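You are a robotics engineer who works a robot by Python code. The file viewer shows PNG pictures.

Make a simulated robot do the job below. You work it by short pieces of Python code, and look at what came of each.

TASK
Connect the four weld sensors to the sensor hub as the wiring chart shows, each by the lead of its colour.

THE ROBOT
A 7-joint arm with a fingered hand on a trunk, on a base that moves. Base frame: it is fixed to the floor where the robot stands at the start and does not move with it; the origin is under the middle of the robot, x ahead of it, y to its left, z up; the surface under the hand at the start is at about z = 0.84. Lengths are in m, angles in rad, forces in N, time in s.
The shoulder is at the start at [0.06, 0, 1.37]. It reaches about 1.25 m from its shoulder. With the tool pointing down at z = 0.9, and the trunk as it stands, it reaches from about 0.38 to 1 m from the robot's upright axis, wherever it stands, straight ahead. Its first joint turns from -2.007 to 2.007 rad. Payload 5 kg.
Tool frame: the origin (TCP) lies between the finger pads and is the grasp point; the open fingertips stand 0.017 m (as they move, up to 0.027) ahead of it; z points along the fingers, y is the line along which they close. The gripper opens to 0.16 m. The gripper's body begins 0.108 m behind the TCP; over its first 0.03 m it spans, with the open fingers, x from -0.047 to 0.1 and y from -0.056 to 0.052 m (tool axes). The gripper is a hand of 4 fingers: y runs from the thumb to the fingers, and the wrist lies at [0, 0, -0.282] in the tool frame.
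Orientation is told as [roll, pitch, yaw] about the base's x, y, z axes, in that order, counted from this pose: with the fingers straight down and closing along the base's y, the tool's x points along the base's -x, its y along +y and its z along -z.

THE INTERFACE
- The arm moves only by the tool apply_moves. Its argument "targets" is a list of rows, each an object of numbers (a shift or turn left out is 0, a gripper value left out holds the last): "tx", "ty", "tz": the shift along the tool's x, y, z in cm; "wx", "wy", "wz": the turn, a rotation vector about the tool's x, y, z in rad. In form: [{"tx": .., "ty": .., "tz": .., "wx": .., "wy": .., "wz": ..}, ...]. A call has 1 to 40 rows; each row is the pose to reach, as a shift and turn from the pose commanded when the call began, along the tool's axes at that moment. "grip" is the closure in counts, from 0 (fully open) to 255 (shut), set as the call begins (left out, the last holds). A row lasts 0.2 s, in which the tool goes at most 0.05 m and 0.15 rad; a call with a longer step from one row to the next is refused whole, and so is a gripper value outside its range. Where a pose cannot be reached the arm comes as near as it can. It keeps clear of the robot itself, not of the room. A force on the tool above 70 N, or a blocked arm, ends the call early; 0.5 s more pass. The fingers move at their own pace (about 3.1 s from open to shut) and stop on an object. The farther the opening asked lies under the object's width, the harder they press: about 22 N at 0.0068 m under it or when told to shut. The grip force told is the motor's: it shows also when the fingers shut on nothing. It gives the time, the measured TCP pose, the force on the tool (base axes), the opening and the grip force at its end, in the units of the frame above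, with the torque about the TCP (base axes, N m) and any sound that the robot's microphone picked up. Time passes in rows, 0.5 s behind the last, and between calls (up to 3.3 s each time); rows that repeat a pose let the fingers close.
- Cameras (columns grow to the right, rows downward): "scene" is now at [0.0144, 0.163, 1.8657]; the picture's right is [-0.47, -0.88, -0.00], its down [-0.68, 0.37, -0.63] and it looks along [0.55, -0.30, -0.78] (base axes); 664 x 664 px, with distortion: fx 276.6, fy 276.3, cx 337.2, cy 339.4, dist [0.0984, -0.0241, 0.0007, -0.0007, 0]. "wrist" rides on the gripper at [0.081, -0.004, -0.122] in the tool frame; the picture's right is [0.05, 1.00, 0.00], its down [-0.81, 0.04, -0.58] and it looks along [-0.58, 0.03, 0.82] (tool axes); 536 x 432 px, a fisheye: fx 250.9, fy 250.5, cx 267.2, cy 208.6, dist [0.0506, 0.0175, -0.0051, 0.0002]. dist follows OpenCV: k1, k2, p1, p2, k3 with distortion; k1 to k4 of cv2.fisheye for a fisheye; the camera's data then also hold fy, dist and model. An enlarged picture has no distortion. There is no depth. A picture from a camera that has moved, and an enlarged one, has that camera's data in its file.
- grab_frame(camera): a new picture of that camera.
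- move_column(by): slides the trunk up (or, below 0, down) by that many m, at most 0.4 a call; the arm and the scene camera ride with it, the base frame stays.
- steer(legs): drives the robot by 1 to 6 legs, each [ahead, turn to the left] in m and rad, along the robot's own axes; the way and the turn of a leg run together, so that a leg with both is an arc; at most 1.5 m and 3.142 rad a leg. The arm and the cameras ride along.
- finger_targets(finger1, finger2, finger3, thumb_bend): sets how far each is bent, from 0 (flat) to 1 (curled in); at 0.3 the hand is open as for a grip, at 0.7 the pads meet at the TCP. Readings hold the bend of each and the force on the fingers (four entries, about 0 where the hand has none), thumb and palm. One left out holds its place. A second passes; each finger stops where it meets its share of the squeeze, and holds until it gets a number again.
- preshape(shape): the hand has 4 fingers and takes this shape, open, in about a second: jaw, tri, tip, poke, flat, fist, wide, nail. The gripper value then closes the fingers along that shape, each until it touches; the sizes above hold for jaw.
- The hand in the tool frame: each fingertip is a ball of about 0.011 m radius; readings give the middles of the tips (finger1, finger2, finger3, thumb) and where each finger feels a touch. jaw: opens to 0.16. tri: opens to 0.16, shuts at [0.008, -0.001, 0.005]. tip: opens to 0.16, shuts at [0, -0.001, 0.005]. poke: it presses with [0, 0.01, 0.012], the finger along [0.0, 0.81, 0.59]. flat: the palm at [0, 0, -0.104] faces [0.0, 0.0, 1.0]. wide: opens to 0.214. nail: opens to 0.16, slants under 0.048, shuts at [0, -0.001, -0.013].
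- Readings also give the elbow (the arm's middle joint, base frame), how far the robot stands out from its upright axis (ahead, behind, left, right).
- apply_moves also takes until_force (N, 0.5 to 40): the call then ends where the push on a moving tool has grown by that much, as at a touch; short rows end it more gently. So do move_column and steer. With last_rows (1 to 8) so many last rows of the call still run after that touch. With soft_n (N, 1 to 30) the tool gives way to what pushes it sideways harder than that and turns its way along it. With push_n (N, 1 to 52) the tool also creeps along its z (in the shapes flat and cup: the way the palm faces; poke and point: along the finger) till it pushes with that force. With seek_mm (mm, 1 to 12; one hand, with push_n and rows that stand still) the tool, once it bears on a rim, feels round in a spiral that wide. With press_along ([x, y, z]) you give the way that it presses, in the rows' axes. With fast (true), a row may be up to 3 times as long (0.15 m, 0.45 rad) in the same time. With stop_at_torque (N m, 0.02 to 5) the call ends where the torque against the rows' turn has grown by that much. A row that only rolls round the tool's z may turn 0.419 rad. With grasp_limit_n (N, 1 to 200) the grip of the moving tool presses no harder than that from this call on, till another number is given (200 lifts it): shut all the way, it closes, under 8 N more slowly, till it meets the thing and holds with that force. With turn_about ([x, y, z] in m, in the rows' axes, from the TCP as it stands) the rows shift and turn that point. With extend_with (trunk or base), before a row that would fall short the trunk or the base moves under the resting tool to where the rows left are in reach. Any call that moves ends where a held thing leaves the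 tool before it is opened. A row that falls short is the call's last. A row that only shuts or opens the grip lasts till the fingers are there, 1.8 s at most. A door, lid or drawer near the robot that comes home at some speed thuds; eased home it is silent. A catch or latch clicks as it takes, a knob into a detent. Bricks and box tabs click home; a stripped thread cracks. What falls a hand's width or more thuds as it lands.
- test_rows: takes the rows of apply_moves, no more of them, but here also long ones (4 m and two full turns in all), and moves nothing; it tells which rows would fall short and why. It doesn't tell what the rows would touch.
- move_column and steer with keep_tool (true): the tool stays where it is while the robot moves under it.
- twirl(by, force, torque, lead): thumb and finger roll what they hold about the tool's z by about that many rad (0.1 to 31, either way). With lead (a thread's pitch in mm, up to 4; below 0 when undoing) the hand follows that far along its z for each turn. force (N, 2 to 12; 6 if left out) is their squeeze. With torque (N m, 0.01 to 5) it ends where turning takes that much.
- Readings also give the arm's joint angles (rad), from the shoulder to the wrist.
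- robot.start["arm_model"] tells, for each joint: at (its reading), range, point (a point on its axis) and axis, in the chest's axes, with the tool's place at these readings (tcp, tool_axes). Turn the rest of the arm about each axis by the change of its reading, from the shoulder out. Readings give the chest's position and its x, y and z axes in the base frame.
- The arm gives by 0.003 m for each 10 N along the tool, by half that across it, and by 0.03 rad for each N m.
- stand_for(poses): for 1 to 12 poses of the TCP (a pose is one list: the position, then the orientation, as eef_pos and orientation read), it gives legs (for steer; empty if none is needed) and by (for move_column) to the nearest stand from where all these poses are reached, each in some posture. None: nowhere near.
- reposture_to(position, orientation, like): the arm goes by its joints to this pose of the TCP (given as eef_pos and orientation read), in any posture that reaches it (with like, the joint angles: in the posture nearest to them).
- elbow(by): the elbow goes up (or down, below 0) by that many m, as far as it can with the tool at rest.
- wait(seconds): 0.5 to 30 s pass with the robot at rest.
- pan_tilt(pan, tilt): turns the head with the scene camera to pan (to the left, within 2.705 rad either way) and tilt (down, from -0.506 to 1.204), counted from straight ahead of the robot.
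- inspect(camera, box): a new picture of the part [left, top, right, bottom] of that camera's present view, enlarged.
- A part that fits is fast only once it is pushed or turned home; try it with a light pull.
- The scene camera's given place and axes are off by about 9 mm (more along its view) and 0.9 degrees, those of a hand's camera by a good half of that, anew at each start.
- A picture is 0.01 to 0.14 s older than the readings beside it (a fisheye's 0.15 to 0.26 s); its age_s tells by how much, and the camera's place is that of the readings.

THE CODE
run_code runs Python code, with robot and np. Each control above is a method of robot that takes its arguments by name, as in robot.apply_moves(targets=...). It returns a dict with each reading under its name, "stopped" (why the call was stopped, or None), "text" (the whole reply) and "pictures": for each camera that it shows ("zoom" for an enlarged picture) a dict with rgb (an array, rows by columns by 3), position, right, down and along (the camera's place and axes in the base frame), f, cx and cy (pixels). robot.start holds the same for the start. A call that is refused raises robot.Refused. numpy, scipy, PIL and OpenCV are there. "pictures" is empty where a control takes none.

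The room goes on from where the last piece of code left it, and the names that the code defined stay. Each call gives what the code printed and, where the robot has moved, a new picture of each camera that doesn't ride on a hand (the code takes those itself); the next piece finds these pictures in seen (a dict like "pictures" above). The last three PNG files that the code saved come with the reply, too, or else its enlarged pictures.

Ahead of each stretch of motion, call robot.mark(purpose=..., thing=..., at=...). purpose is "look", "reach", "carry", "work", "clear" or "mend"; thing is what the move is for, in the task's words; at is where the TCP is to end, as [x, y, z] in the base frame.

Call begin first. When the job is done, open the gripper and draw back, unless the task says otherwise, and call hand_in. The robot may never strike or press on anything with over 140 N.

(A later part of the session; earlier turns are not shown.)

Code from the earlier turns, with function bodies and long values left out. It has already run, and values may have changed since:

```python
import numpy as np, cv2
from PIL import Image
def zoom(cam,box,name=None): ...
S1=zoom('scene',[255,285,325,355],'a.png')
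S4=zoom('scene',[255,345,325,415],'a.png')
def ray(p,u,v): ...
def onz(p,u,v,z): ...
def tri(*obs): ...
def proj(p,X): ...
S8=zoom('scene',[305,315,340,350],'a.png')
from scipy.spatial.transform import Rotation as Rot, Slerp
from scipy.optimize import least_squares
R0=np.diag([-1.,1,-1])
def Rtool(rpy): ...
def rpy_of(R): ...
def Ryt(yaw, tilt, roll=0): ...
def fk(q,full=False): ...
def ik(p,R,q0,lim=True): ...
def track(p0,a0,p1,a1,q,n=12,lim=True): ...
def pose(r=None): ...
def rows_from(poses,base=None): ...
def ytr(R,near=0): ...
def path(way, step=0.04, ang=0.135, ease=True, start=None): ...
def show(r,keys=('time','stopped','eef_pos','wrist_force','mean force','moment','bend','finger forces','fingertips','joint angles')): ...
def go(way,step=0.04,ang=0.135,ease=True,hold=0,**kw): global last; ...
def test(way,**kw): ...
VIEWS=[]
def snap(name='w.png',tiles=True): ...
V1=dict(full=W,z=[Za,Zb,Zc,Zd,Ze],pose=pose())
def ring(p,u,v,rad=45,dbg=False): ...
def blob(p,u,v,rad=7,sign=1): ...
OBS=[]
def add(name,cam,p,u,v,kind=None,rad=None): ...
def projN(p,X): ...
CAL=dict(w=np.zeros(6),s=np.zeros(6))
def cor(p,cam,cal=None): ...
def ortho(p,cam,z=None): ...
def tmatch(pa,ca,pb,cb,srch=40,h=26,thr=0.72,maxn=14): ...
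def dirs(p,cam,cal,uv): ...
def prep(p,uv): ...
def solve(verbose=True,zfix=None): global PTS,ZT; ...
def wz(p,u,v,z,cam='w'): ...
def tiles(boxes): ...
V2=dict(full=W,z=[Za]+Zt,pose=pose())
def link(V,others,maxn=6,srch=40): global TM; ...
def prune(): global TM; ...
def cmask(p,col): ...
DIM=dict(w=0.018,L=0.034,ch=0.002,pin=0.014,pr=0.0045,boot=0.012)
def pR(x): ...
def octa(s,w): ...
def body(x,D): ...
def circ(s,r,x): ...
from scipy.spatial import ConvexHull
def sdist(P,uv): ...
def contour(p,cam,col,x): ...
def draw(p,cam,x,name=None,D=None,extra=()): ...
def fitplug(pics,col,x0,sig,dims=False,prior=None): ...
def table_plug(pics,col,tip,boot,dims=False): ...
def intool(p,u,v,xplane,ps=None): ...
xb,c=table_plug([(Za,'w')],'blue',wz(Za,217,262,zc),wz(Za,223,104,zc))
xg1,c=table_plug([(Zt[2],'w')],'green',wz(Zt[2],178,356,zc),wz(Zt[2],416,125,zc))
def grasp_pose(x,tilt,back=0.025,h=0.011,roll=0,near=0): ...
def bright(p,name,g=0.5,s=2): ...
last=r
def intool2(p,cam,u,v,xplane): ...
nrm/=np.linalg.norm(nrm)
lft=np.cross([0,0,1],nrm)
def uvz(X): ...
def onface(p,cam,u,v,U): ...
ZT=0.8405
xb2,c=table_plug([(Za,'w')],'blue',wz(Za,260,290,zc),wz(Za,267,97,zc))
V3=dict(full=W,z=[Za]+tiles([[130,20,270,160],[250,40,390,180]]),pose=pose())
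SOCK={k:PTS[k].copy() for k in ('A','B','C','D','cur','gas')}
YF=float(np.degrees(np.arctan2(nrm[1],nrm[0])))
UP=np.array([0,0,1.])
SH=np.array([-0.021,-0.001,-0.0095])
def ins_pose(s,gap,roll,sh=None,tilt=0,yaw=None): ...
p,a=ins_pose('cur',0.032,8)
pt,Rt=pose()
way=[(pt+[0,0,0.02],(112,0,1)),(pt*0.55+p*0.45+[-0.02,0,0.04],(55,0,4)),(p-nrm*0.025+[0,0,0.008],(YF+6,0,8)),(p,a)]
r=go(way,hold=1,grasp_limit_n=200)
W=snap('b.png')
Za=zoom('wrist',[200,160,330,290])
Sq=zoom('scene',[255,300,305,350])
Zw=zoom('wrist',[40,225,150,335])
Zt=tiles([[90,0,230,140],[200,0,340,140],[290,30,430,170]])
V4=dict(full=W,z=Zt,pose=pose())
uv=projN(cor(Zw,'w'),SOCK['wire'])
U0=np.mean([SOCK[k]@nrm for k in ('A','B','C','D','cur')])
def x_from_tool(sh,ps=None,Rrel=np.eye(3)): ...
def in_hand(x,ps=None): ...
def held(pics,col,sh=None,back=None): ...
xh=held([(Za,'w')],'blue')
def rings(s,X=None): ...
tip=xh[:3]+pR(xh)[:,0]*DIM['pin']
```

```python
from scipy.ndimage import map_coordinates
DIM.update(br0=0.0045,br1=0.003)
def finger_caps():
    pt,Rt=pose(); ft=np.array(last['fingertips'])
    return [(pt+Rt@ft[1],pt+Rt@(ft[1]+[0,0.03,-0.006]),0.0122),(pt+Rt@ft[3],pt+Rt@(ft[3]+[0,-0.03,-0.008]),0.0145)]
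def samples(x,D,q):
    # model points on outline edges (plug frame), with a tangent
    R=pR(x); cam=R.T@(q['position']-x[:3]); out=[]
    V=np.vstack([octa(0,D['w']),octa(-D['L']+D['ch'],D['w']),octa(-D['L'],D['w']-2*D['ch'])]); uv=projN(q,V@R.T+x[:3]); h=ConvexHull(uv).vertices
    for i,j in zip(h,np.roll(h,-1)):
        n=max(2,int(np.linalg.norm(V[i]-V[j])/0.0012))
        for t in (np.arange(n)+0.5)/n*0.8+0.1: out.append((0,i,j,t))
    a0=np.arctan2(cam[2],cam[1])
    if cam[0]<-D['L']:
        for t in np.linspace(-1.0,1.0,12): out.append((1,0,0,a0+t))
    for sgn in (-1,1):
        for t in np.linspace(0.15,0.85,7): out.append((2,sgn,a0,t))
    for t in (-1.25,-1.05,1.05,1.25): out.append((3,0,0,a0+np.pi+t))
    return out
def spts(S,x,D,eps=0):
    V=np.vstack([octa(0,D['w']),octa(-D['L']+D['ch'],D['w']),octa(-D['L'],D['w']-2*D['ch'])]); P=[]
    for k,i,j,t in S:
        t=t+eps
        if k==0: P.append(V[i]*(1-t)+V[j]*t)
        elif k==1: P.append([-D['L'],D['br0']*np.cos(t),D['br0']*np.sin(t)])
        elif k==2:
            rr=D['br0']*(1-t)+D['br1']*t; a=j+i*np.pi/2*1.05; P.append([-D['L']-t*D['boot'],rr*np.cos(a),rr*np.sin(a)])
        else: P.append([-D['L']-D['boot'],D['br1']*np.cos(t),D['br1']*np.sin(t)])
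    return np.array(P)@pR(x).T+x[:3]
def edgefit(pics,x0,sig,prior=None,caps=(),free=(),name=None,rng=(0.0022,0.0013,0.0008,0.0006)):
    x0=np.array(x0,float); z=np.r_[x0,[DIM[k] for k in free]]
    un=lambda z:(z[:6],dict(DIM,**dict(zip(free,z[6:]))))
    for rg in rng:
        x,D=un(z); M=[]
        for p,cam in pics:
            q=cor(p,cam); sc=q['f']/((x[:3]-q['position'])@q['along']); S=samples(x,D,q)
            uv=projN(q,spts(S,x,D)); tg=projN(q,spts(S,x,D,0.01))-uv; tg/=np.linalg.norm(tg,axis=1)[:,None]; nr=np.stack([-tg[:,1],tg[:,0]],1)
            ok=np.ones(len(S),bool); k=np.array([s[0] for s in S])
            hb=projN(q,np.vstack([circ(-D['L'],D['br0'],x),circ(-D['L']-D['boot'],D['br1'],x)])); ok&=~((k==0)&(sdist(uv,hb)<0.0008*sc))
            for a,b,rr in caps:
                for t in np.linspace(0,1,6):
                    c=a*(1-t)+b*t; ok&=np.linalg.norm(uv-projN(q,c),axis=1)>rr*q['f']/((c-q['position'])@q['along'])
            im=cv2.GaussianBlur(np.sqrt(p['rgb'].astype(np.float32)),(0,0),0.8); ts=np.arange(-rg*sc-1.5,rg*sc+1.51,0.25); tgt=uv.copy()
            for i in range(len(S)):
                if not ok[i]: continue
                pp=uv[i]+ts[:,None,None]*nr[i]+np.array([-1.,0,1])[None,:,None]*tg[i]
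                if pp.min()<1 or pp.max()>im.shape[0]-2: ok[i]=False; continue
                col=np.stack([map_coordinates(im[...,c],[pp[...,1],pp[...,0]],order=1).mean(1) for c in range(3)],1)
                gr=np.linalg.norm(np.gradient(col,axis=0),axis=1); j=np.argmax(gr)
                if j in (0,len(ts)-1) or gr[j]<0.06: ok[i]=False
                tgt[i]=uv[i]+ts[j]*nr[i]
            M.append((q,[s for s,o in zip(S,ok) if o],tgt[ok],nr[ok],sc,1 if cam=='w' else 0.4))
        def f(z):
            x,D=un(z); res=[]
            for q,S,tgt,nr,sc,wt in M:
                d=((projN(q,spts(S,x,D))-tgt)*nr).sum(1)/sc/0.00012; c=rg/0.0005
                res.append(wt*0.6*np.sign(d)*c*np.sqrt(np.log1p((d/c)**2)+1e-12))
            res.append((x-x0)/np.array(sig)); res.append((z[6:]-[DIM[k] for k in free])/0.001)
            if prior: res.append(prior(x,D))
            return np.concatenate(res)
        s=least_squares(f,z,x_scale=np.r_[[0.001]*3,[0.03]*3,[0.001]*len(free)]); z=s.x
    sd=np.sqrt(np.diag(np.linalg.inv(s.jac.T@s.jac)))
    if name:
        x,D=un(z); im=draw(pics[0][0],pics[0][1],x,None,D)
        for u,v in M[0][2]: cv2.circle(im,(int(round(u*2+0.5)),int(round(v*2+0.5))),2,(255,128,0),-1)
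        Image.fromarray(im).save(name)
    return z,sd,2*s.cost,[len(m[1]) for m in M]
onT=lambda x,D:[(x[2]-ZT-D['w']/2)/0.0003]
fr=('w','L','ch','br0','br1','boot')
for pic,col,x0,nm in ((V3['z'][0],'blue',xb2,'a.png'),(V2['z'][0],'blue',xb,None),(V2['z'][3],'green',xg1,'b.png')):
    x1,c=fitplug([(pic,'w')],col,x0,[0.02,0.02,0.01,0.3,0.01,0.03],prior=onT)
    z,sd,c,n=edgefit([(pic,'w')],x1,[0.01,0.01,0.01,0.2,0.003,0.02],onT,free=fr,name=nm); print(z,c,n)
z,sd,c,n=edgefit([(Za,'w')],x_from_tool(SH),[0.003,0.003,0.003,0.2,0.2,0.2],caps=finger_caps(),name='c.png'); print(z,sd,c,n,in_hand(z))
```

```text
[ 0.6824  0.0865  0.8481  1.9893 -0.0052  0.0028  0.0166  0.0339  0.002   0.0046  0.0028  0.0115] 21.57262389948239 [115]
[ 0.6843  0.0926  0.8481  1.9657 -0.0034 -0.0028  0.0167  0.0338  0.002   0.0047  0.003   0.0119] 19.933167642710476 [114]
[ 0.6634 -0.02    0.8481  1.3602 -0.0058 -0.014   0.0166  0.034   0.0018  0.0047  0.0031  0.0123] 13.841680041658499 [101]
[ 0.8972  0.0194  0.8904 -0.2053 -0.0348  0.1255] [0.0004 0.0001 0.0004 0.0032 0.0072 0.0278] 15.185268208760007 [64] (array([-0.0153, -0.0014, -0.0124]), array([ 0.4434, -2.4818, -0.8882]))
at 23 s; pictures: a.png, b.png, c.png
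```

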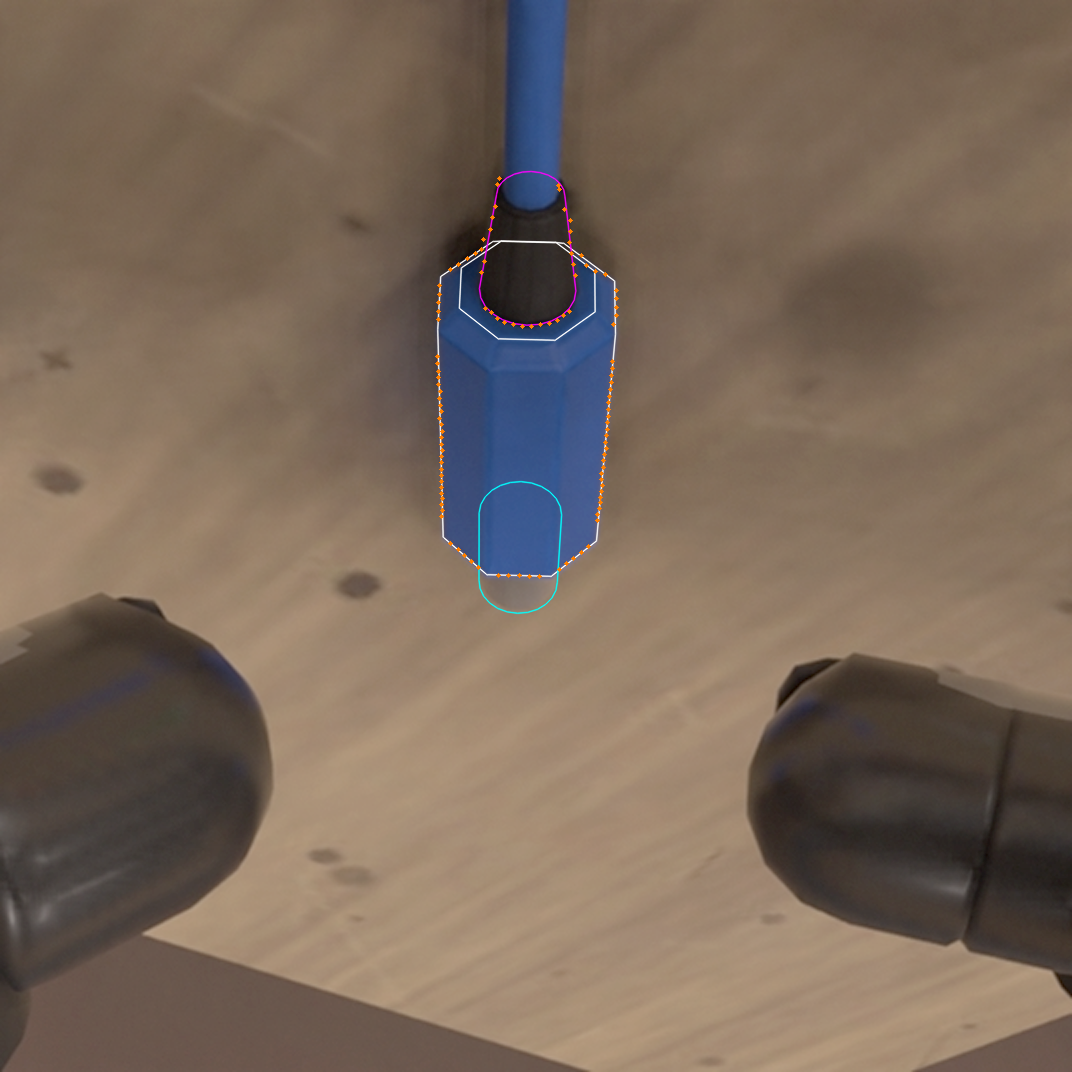

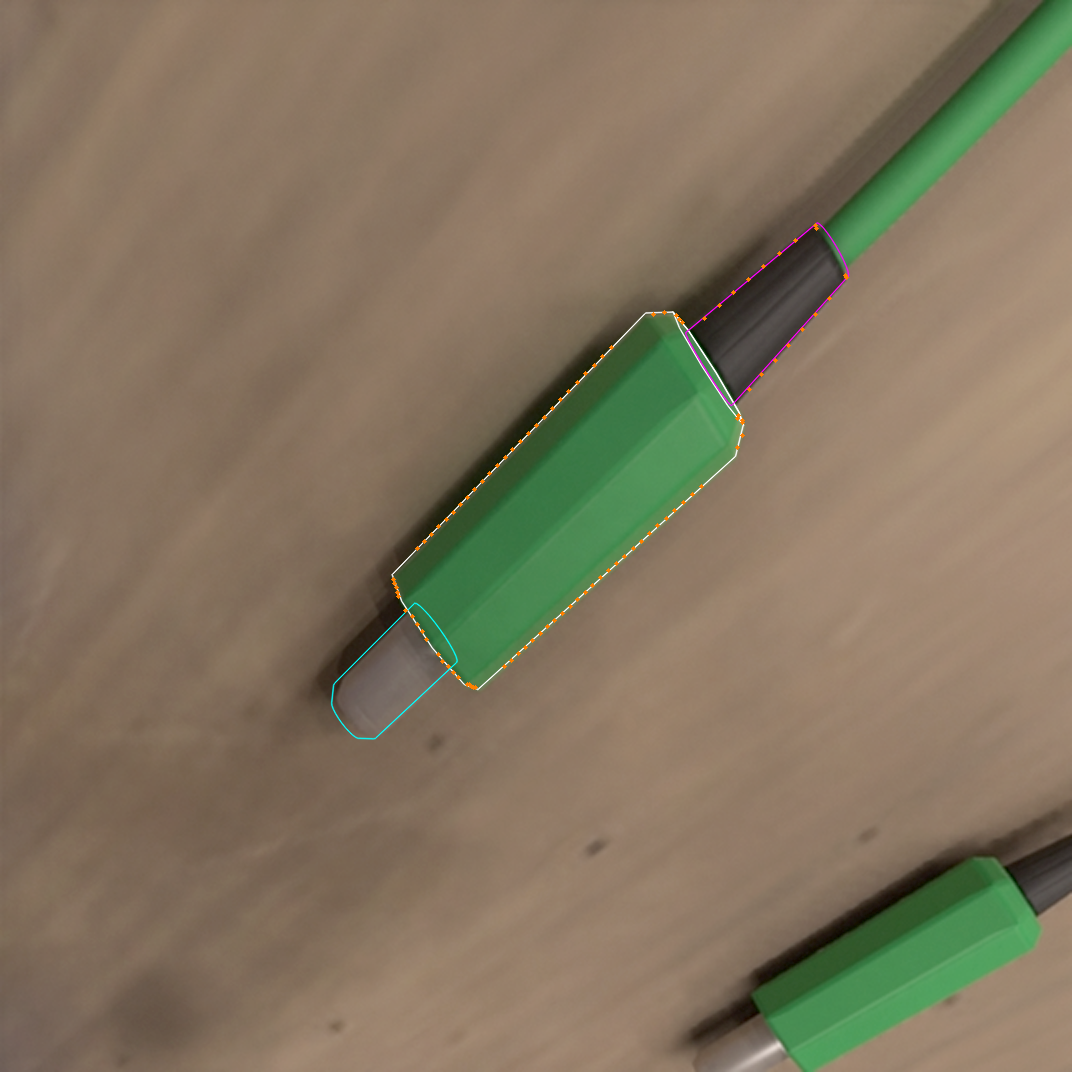

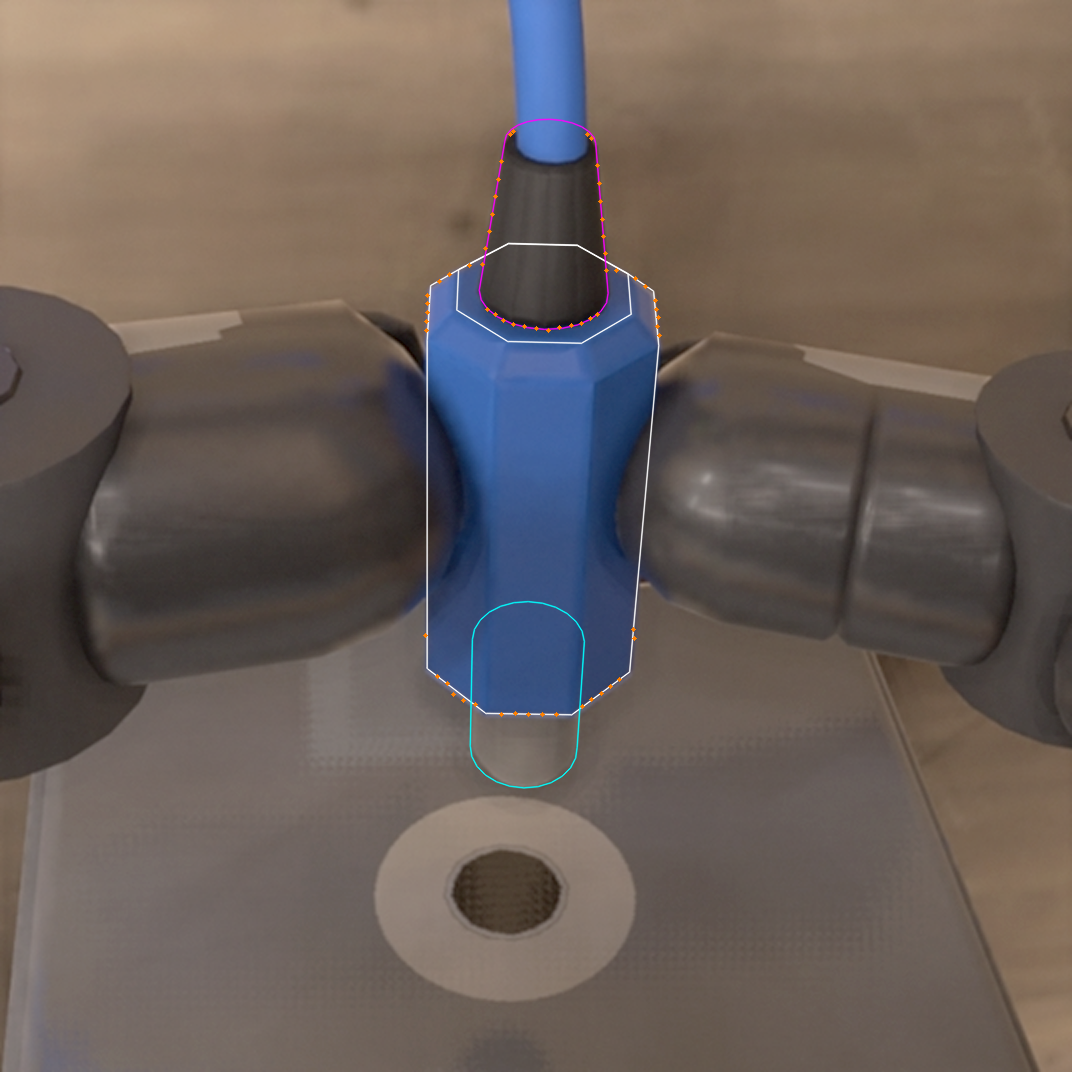

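```python
DIM.update(w=0.01663,L=0.034,ch=0.002,br0=0.0047,br1=0.003,boot=0.012)
z,sd,c,n=edgefit([(Za,'w')],x_from_tool(SH),[0.003,0.003,0.003,0.2,0.2,0.2],caps=finger_caps(),name='a.png'); print(z,sd,c,n,in_hand(z))
z2_,sd,c,n=edgefit([(Sq,'s'),(Za,'w')],z,[0.003,0.003,0.003,0.2,0.2,0.2],caps=finger_caps(),name='b.png'); print(z2_,sd,c,n,in_hand(z2_))
for zz in (z,z2_):
    tip=zz[:3]+pR(zz)[:,0]*DIM['pin']; print('tip-socket',uvz(tip)-uvz(SOCK['cur']),np.degrees(zz[3:]))
```

```text
[ 0.8994  0.0192  0.8881 -0.2119 -0.0067  0.123 ] [0.0003 0.0001 0.0003 0.0034 0.0068 0.026 ] 7.502637674333974 [63] (array([-0.0174, -0.0014, -0.0101]), array([ 0.2915, -0.8359, -1.0302]))
[ 0.8994  0.0192  0.888  -0.212  -0.0057  0.1204] [0.0003 0.0001 0.0003 0.0033 0.0065 0.025 ] 15.332585290216098 [61, 63] (array([-0.0175, -0.0014, -0.01  ]), array([ 0.2921, -0.7787, -1.1758]))
tip-socket [-0.0201  0.0002  0.0028] [-12.1417  -0.3856   7.0464]
tip-socket [-0.0201  0.0002  0.0028] [-12.1492  -0.3288   6.9007]
at 23 s; pictures: a.png, b.png
```

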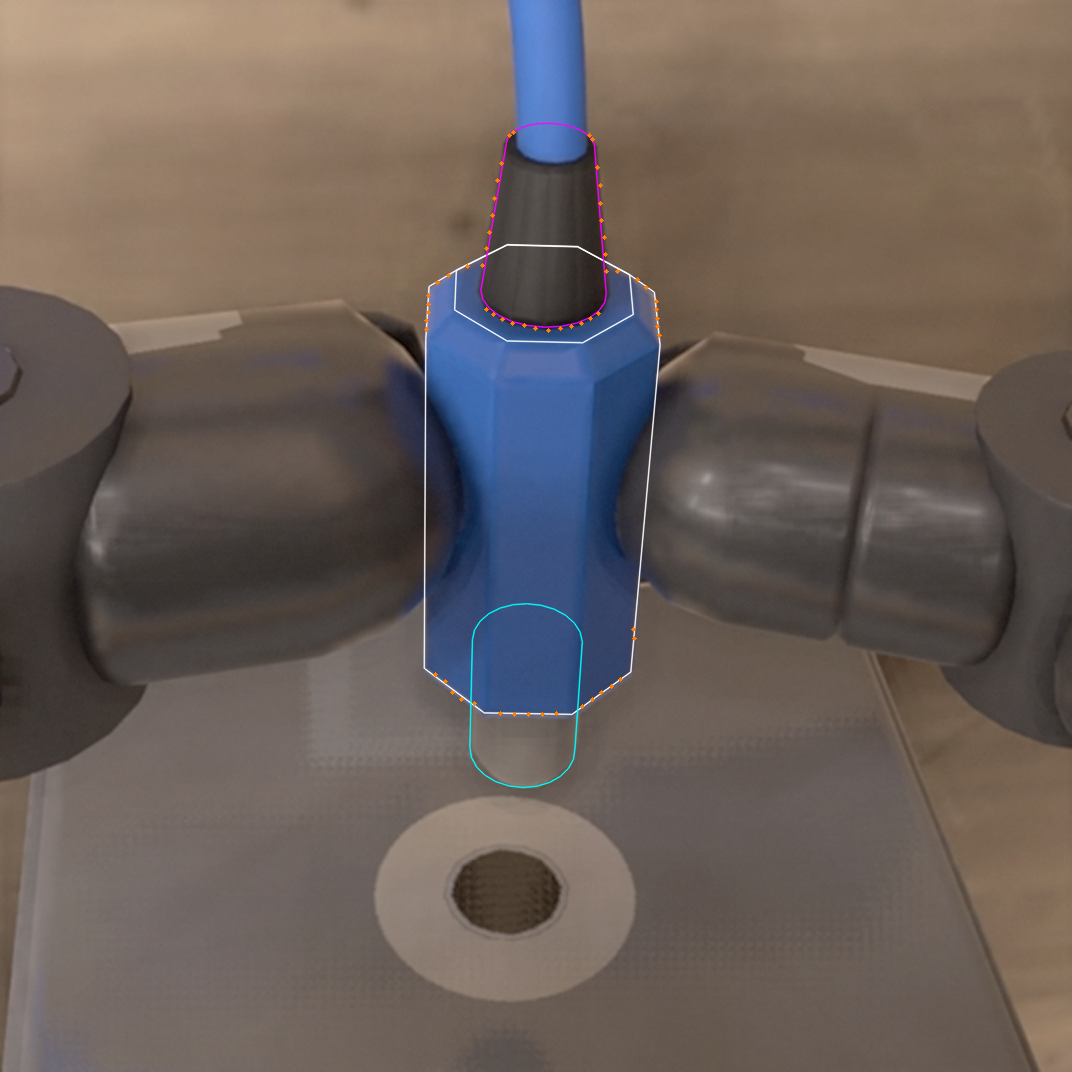

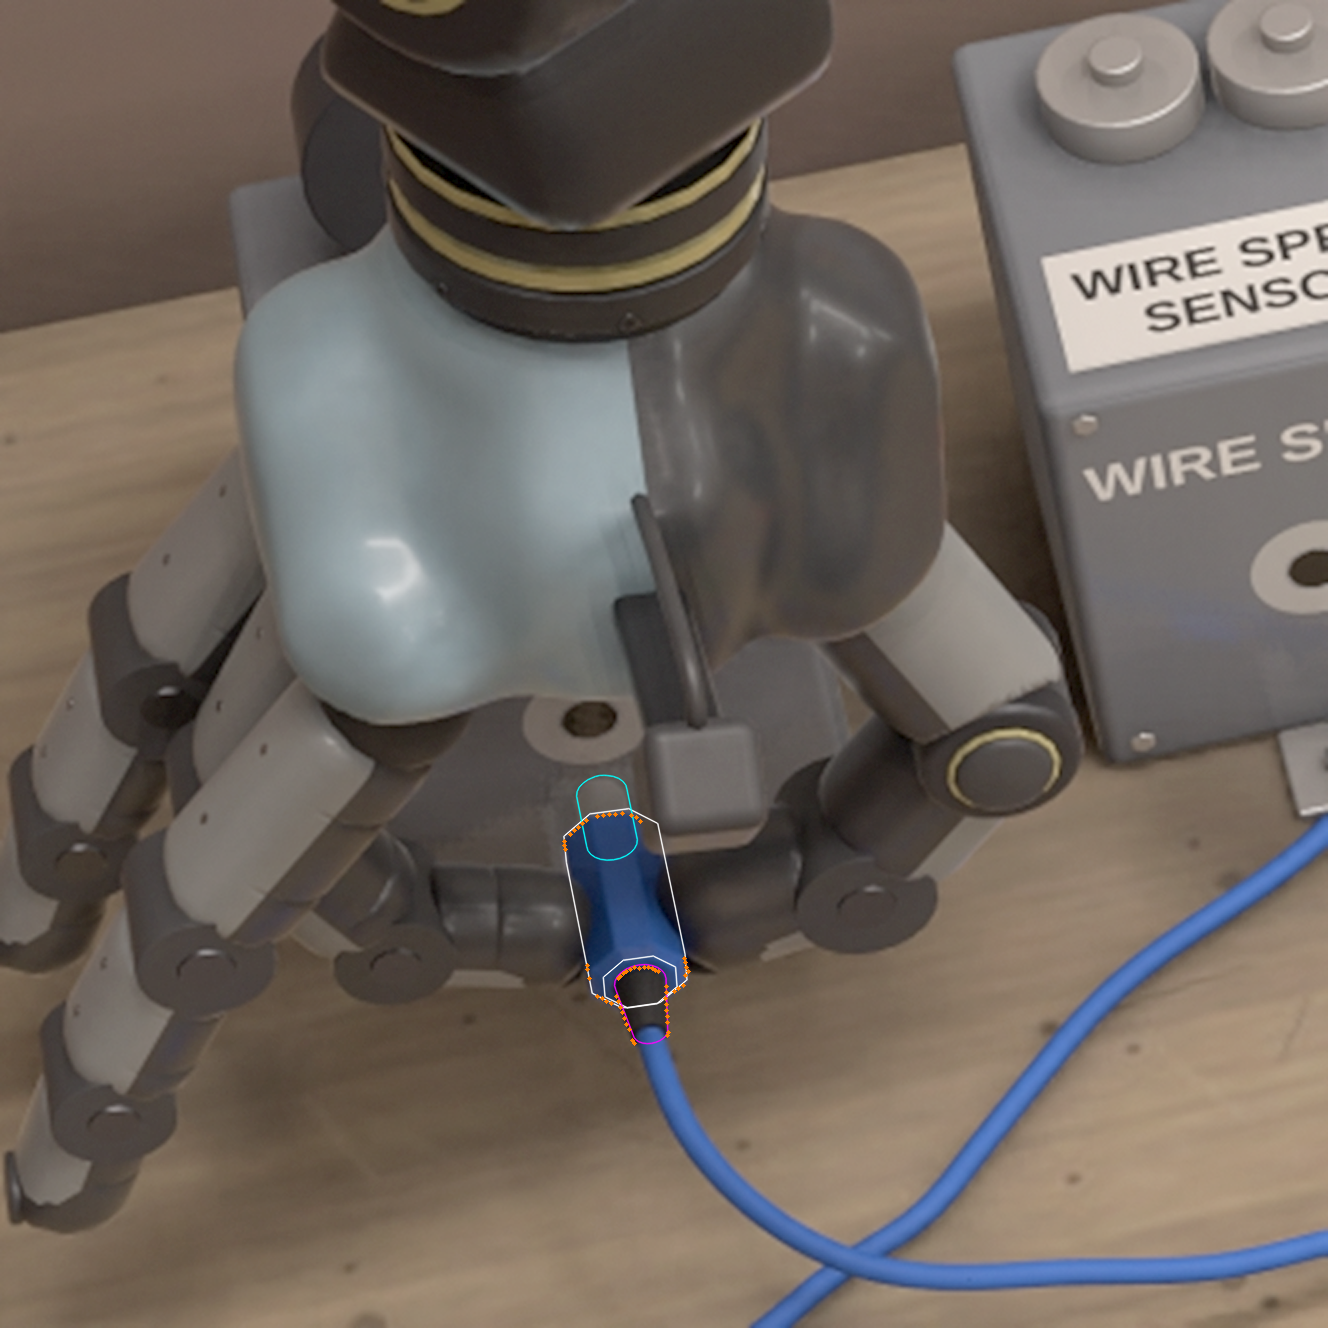

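```python
def insert(s,x,force=8,over=0.002,S=None,yawfix=True):
    global last
    S=SOCK[s] if S is None else S
    pt,Rt=pose(); ax=pR(x)[:,0]; rv=np.cross(ax,nrm); Rc=Rot.from_rotvec(rv if yawfix else 0*rv).as_matrix(); Rn=Rc@Rt
    sh=Rt.T@(x[:3]-pt); at=lambda g:S-nrm*g-Rn@sh
    g0=(S-x[:3])@nrm; gs=DIM['pin']+0.004
    n=max(2,int(np.ceil((g0-gs)/0.005))); ps=[]
    for i in range(1,n+1):
        f=min(1,i/max(1,n-1)); g=g0+(gs-g0)*i/n
        ps.append((at(g)+(1-f)*(pt-at(g0)),Rot.from_rotvec(rv*f*yawfix).as_matrix()@Rt))
    for g in np.arange(gs-0.002,-over-1e-6,-0.002): ps.append((at(g),Rn))
    robot.mark(purpose='work',thing='push the plug into socket '+s,at=[float(v) for v in at(0)])
    r=robot.apply_moves(targets=rows_from(ps),until_force=force); last=r; show(r)
    global SHH; SHH=sh; state(s); return r
def state(s):
    pt,Rt=pose(); F=np.array(last.get('mean force') or last['wrist_force']); print('shoulder-socket',uvz(pt+Rt@SHH)-uvz(SOCK[s]),'F(u,v,z)',uvz(F).round(1))
xh=z2_.copy(); xh[:3]+=np.array([0.0003,0,-0.0003])
r=insert('cur',xh)
Za=zoom('wrist',[200,160,330,290]); bright(Za,'a.png',0.6)
```

```text
time=26.3; stopped=stopped in row 14: the force on the tool changed by as much as was asked; the commanded pose now lies on the row's line, as far along as the tool got; eef_pos=[0.9121, 0.0175, 0.8757]; wrist_force=[-0.3, 1.5, -1.3]; moment=[0.0, 0.01, 0.05]; bend=[0.24, 0.73, 0.24, 0.58]; finger forces=[0.0, 19.4, 0.0, 0.0, 17.7, 0.1]; fingertips=[[0.0302, 0.0984, 0.0023], [-0.0002, 0.0138, -0.0124], [-0.0302, 0.0977, 0.0054], [0.0005, -0.0187, -0.014]]; joint angles=[0.375, 1.443, 0.74, 1.082, -0.836, 0.846, -0.976] ytr [-13.07   0.75   8.02]
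shoulder-socket [-0.0037 -0.0016  0.0002] F(u,v,z) [-0.6  1.4 -1.3]
at 26 s; pictures: scene, a.png
```

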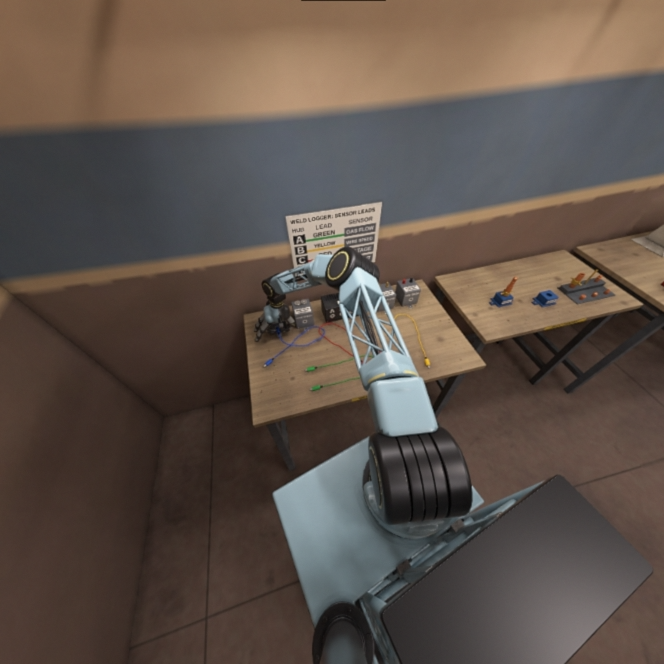

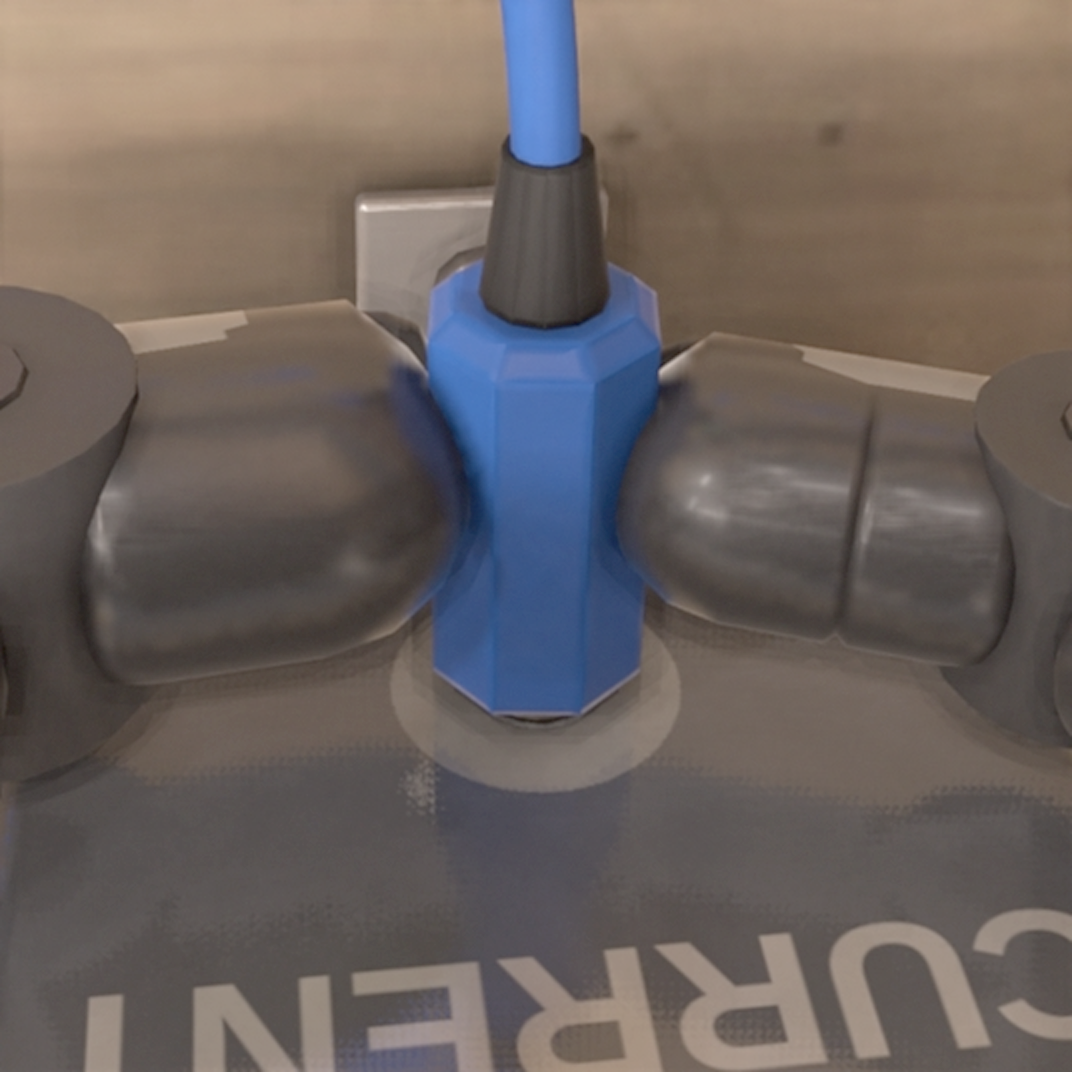

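```python
def along(d,step=0.0015,side=np.zeros(3),hold=0,**kw):
    global last
    pt,Rt=pose(); n=max(1,int(np.ceil(abs(d)/step))); ps=[(pt+nrm*d*i/n+side*min(1,i/2),Rt) for i in range(1,n+1)]; ps+=[ps[-1]]*hold
    last=robot.apply_moves(targets=rows_from(ps),**kw); show(last); return last
r=along(0.009,side=lft*0.0007,until_force=20); state('cur'); print(r['text'])
Za=zoom('wrist',[200,160,330,290]); bright(Za,'a.png',0.6)
z,sd,c,n=edgefit([(Za,'w')],x_from_tool(SHH),[0.003,0.003,0.003,0.2,0.2,0.2],caps=finger_caps()); print(uvz(z[:3])-uvz(SOCK['cur']),np.degrees(z[3:]),in_hand(z))
```

```text
time=27.8; eef_pos=[0.9184, 0.0173, 0.875]; wrist_force=[-12.8, 1.7, 1.0]; moment=[-0.04, -0.14, -0.06]; bend=[0.24, 0.73, 0.24, 0.58]; finger forces=[0.1, 19.1, 0.0, 0.0, 19.9, 0.0]; fingertips=[[0.0302, 0.0984, 0.0023], [-0.0002, 0.0138, -0.0124], [-0.0302, 0.0977, 0.0054], [-0.0005, -0.0192, -0.0147]]; joint angles=[0.368, 1.456, 0.742, 1.052, -0.829, 0.862, -0.988] ytr [-13.07   0.75   8.02]
shoulder-socket [ 0.0025 -0.0004 -0.0005] F(u,v,z) [-12.9  -1.2   1. ]
time: 27.8
eef_pos: [0.9184, 0.0173, 0.875]
orientation: [0.14, -0.013, -0.23]
wrist_force: [-12.8, 1.7, 1.0]
moment: [-0.04, -0.14, -0.06]
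grip_width: 0.0099
finger_force: 22.1
shape: nail
bend: [0.24, 0.73, 0.24, 0.58]
finger forces: [0.1, 19.1, 0.0, 0.0, 19.9, 0.0]
fingertips: [[0.0302, 0.0984, 0.0023], [-0.0002, 0.0138, -0.0124], [-0.0302, 0.0977, 0.0054], [-0.0005, -0.0192, -0.0147]]
touch: [-, [0.0001, 0.0074, -0.0132], -, [0.0001, -0.0086, -0.0132]]
joint angles: [0.368, 1.456, 0.742, 1.052, -0.829, 0.862, -0.988]
elbow: [0.5363, -0.1539, 1.4023]
joints allow a turn about the tool's z of: [4.712, -2.094]
trunk travel left (down, up): [-0.729, 0.261]
robot x, y, heading: [0.0025, -0.0008, 0.0]
stands out: [0.983, 0.31, 0.35, 0.35]
chest position: [-0.0014, -0.0001, 1.373]
chest axes: [[1.0, 0.0, 0.0005], [0.0, 1.0, -0.0002], [-0.0005, 0.0002, 1.0]]
head pan, tilt: [-0.494, 0.89]
heard: snap
[ 0.0001  0.0008 -0.0008] [-12.2596  -0.084    7.2039] (array([-0.0154, -0.0002, -0.0093]), array([ 0.7939, -0.9488, -0.8056]))
at 28 s; pictures: scene, a.png
```

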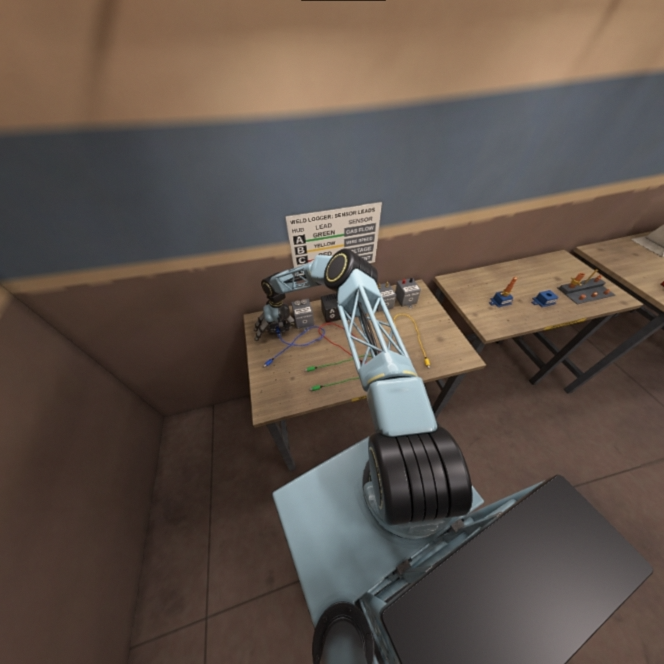

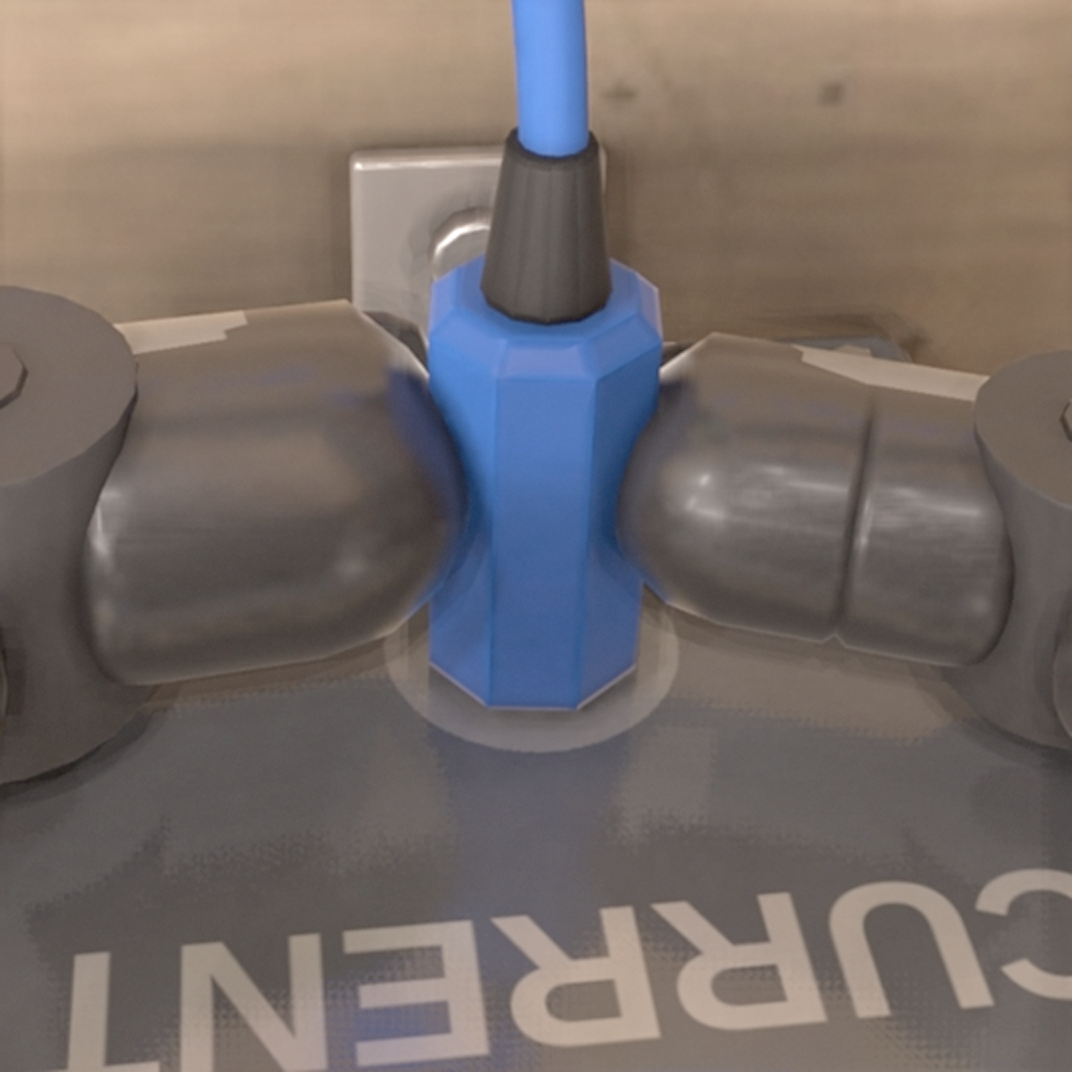

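```python
robot.mark(purpose='work',thing='light pull on the blue plug',at=[float(v) for v in pose()[0]-nrm*0.004])
r=along(-0.006,step=0.002,hold=2); state('cur')
Za=zoom('wrist',[200,160,330,290]); bright(Za,'a.png',0.6)
z,sd,c,n=edgefit([(Za,'w')],x_from_tool(SHH),[0.003,0.003,0.003,0.2,0.2,0.2],caps=finger_caps()); print(uvz(z[:3])-uvz(SOCK['cur']),np.degrees(z[3:]),in_hand(z))
Sq=zoom('scene',[250,290,400,440]); bright(Sq,'c.png',0.8,1.5)
```

```text
time=28.9; eef_pos=[0.9175, 0.0169, 0.875]; wrist_force=[3.6, 1.7, -0.8]; mean force=[2.65, 1.34, -0.18]; moment=[-0.03, 0.05, 0.03]; bend=[0.24, 0.73, 0.24, 0.58]; finger forces=[0.0, 19.8, 0.0, 0.0, 17.8, 0.0]; fingertips=[[0.0302, 0.0984, 0.0023], [-0.0002, 0.0138, -0.0124], [-0.0302, 0.0977, 0.0054], [-0.0003, -0.0184, -0.0137]]; joint angles=[0.37, 1.45, 0.74, 1.061, -0.829, 0.857, -0.984] ytr [-13.07   0.75   8.02]
shoulder-socket [ 0.0017 -0.001  -0.0005] F(u,v,z) [ 2.3  1.9 -0.2]
[-0.0011 -0.0001  0.0049] [-13.4816   6.9291   9.5136] (array([-0.0151,  0.0003, -0.015 ]), array([0.5662, 6.1658, 1.4414]))
at 29 s; pictures: scene, a.png, c.png
```

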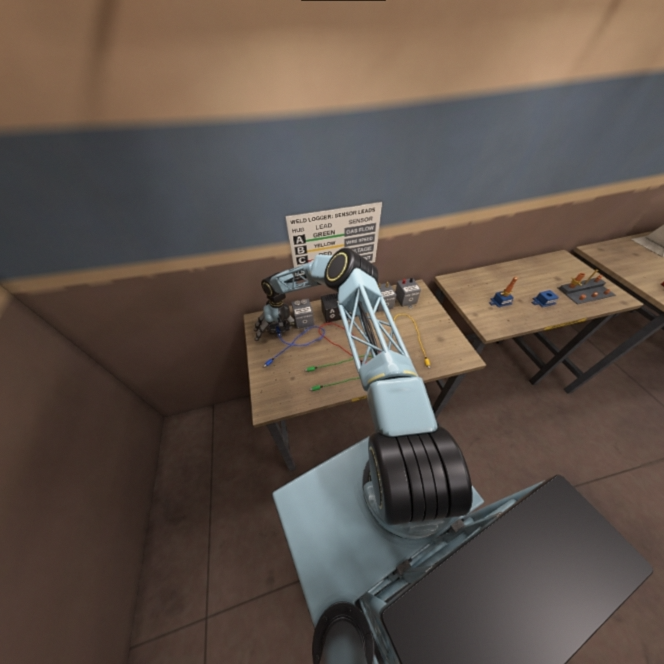

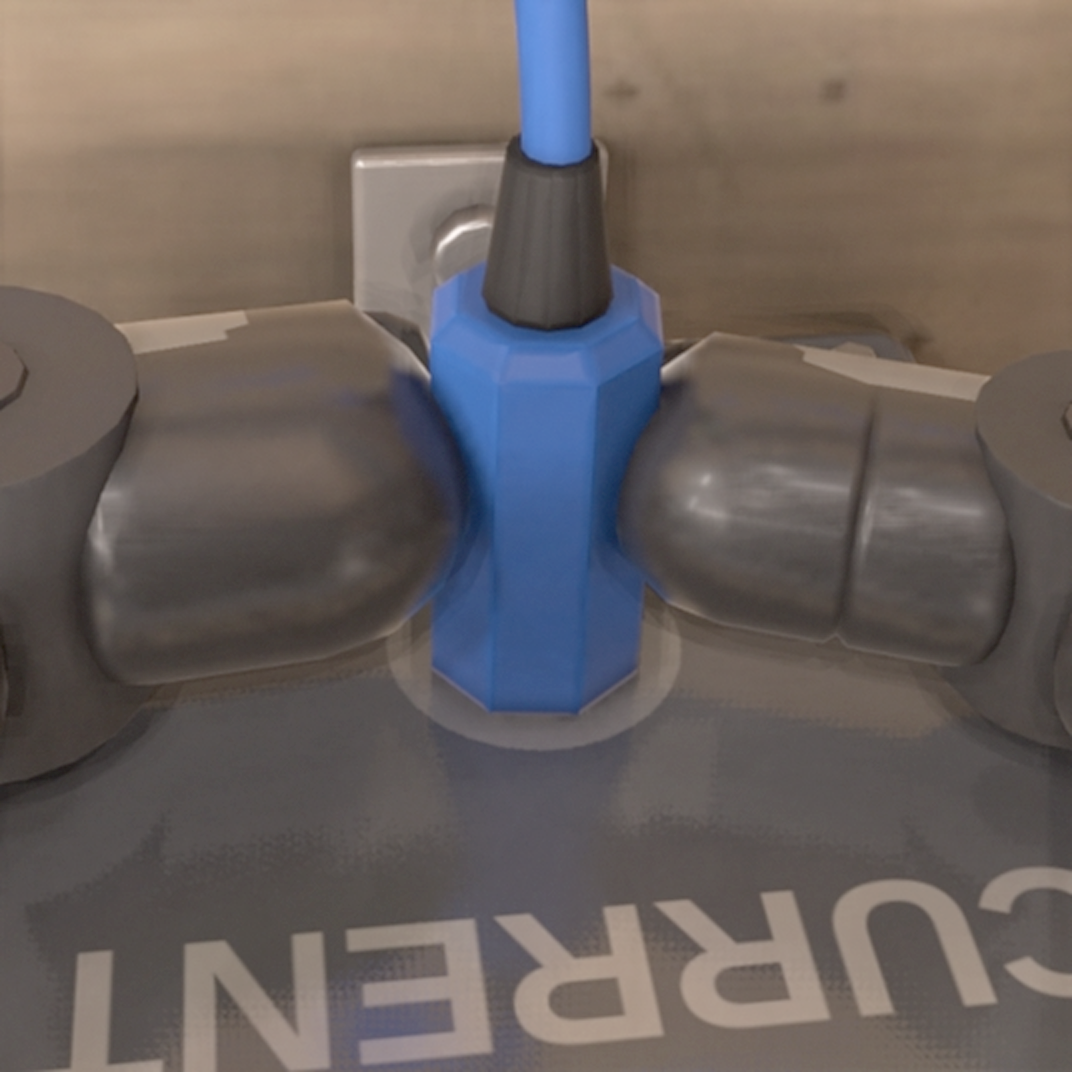

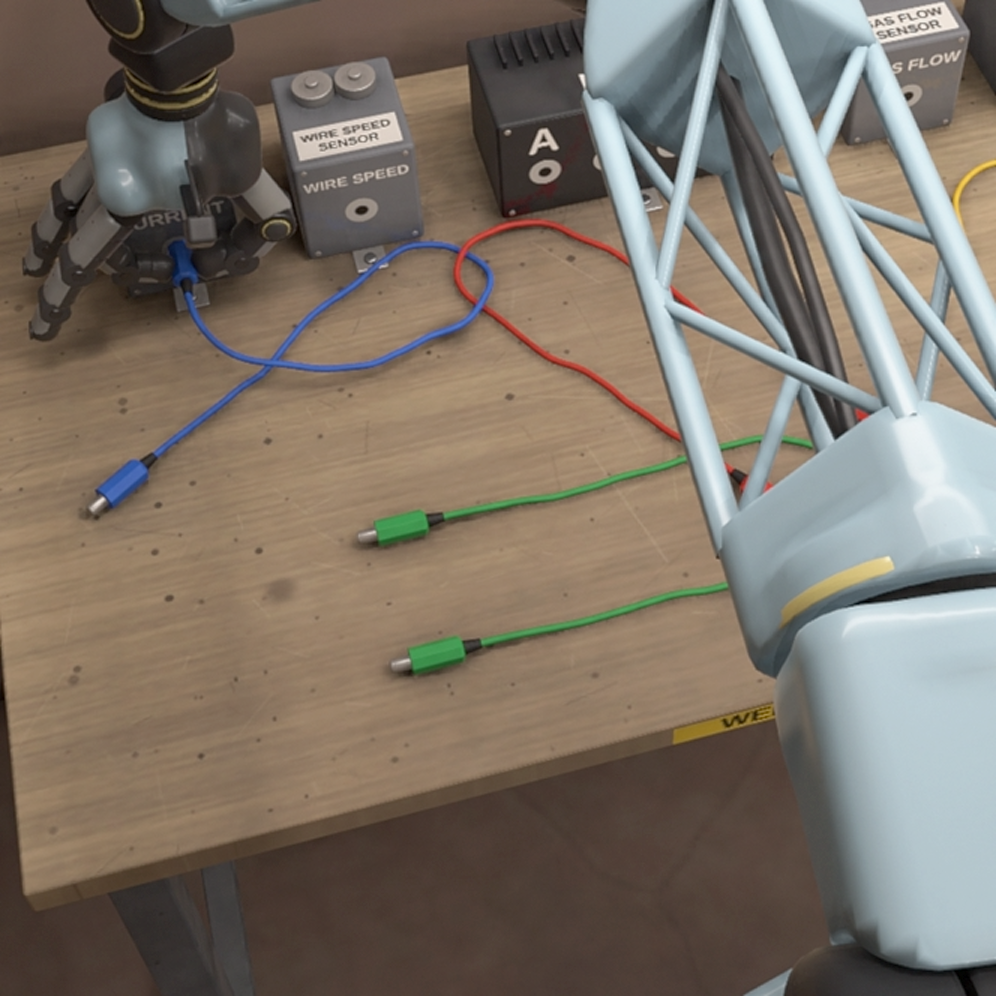

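```python
robot.mark(purpose='clear',thing='blue plug in the current sensor',at=[float(v) for v in pose()[0]])
last=robot.finger_targets(finger1=0.0,finger3=0.0); print(last['text'])
Za=zoom('wrist',[200,160,330,290]); bright(Za,'a.png',0.6)
```

```text
time: 29.9
eef_pos: [0.9175, 0.017, 0.875]
orientation: [0.14, -0.013, -0.23]
wrist_force: [3.3, 0.8, -0.9]
mean force: [3.92, 1.29, -0.67]
moment: [-0.03, 0.08, 0.0]
grip_width: 0.1314
finger_force: 19.5
shape: fingers
bend: [0.02, 0.73, 0.04, 0.58]
finger forces: [0.0, 20.2, 0.0, 0.0, 18.4, 0.0]
fingertips: [[0.03, 0.1237, -0.0141], [-0.0002, 0.0138, -0.0124], [-0.0292, 0.1232, -0.0137], [-0.0003, -0.0184, -0.0137]]
touch: [-, [0.0004, 0.0067, -0.0115], -, [-0.0004, -0.0089, -0.0134]]
joint angles: [0.37, 1.45, 0.74, 1.061, -0.829, 0.857, -0.986]
elbow: [0.5345, -0.1505, 1.3994]
trunk travel left (down, up): [-0.729, 0.261]
robot x, y, heading: [0.0025, -0.0008, 0.0]
stands out: [0.987, 0.31, 0.35, 0.35]
chest position: [0.0006, -0.0, 1.375]
chest axes: [[1.0, 0.0, -0.0004], [0.0, 1.0, -0.0001], [0.0004, 0.0001, 1.0]]
head pan, tilt: [-0.494, 0.89]
at 30 s; pictures: scene, a.png
```

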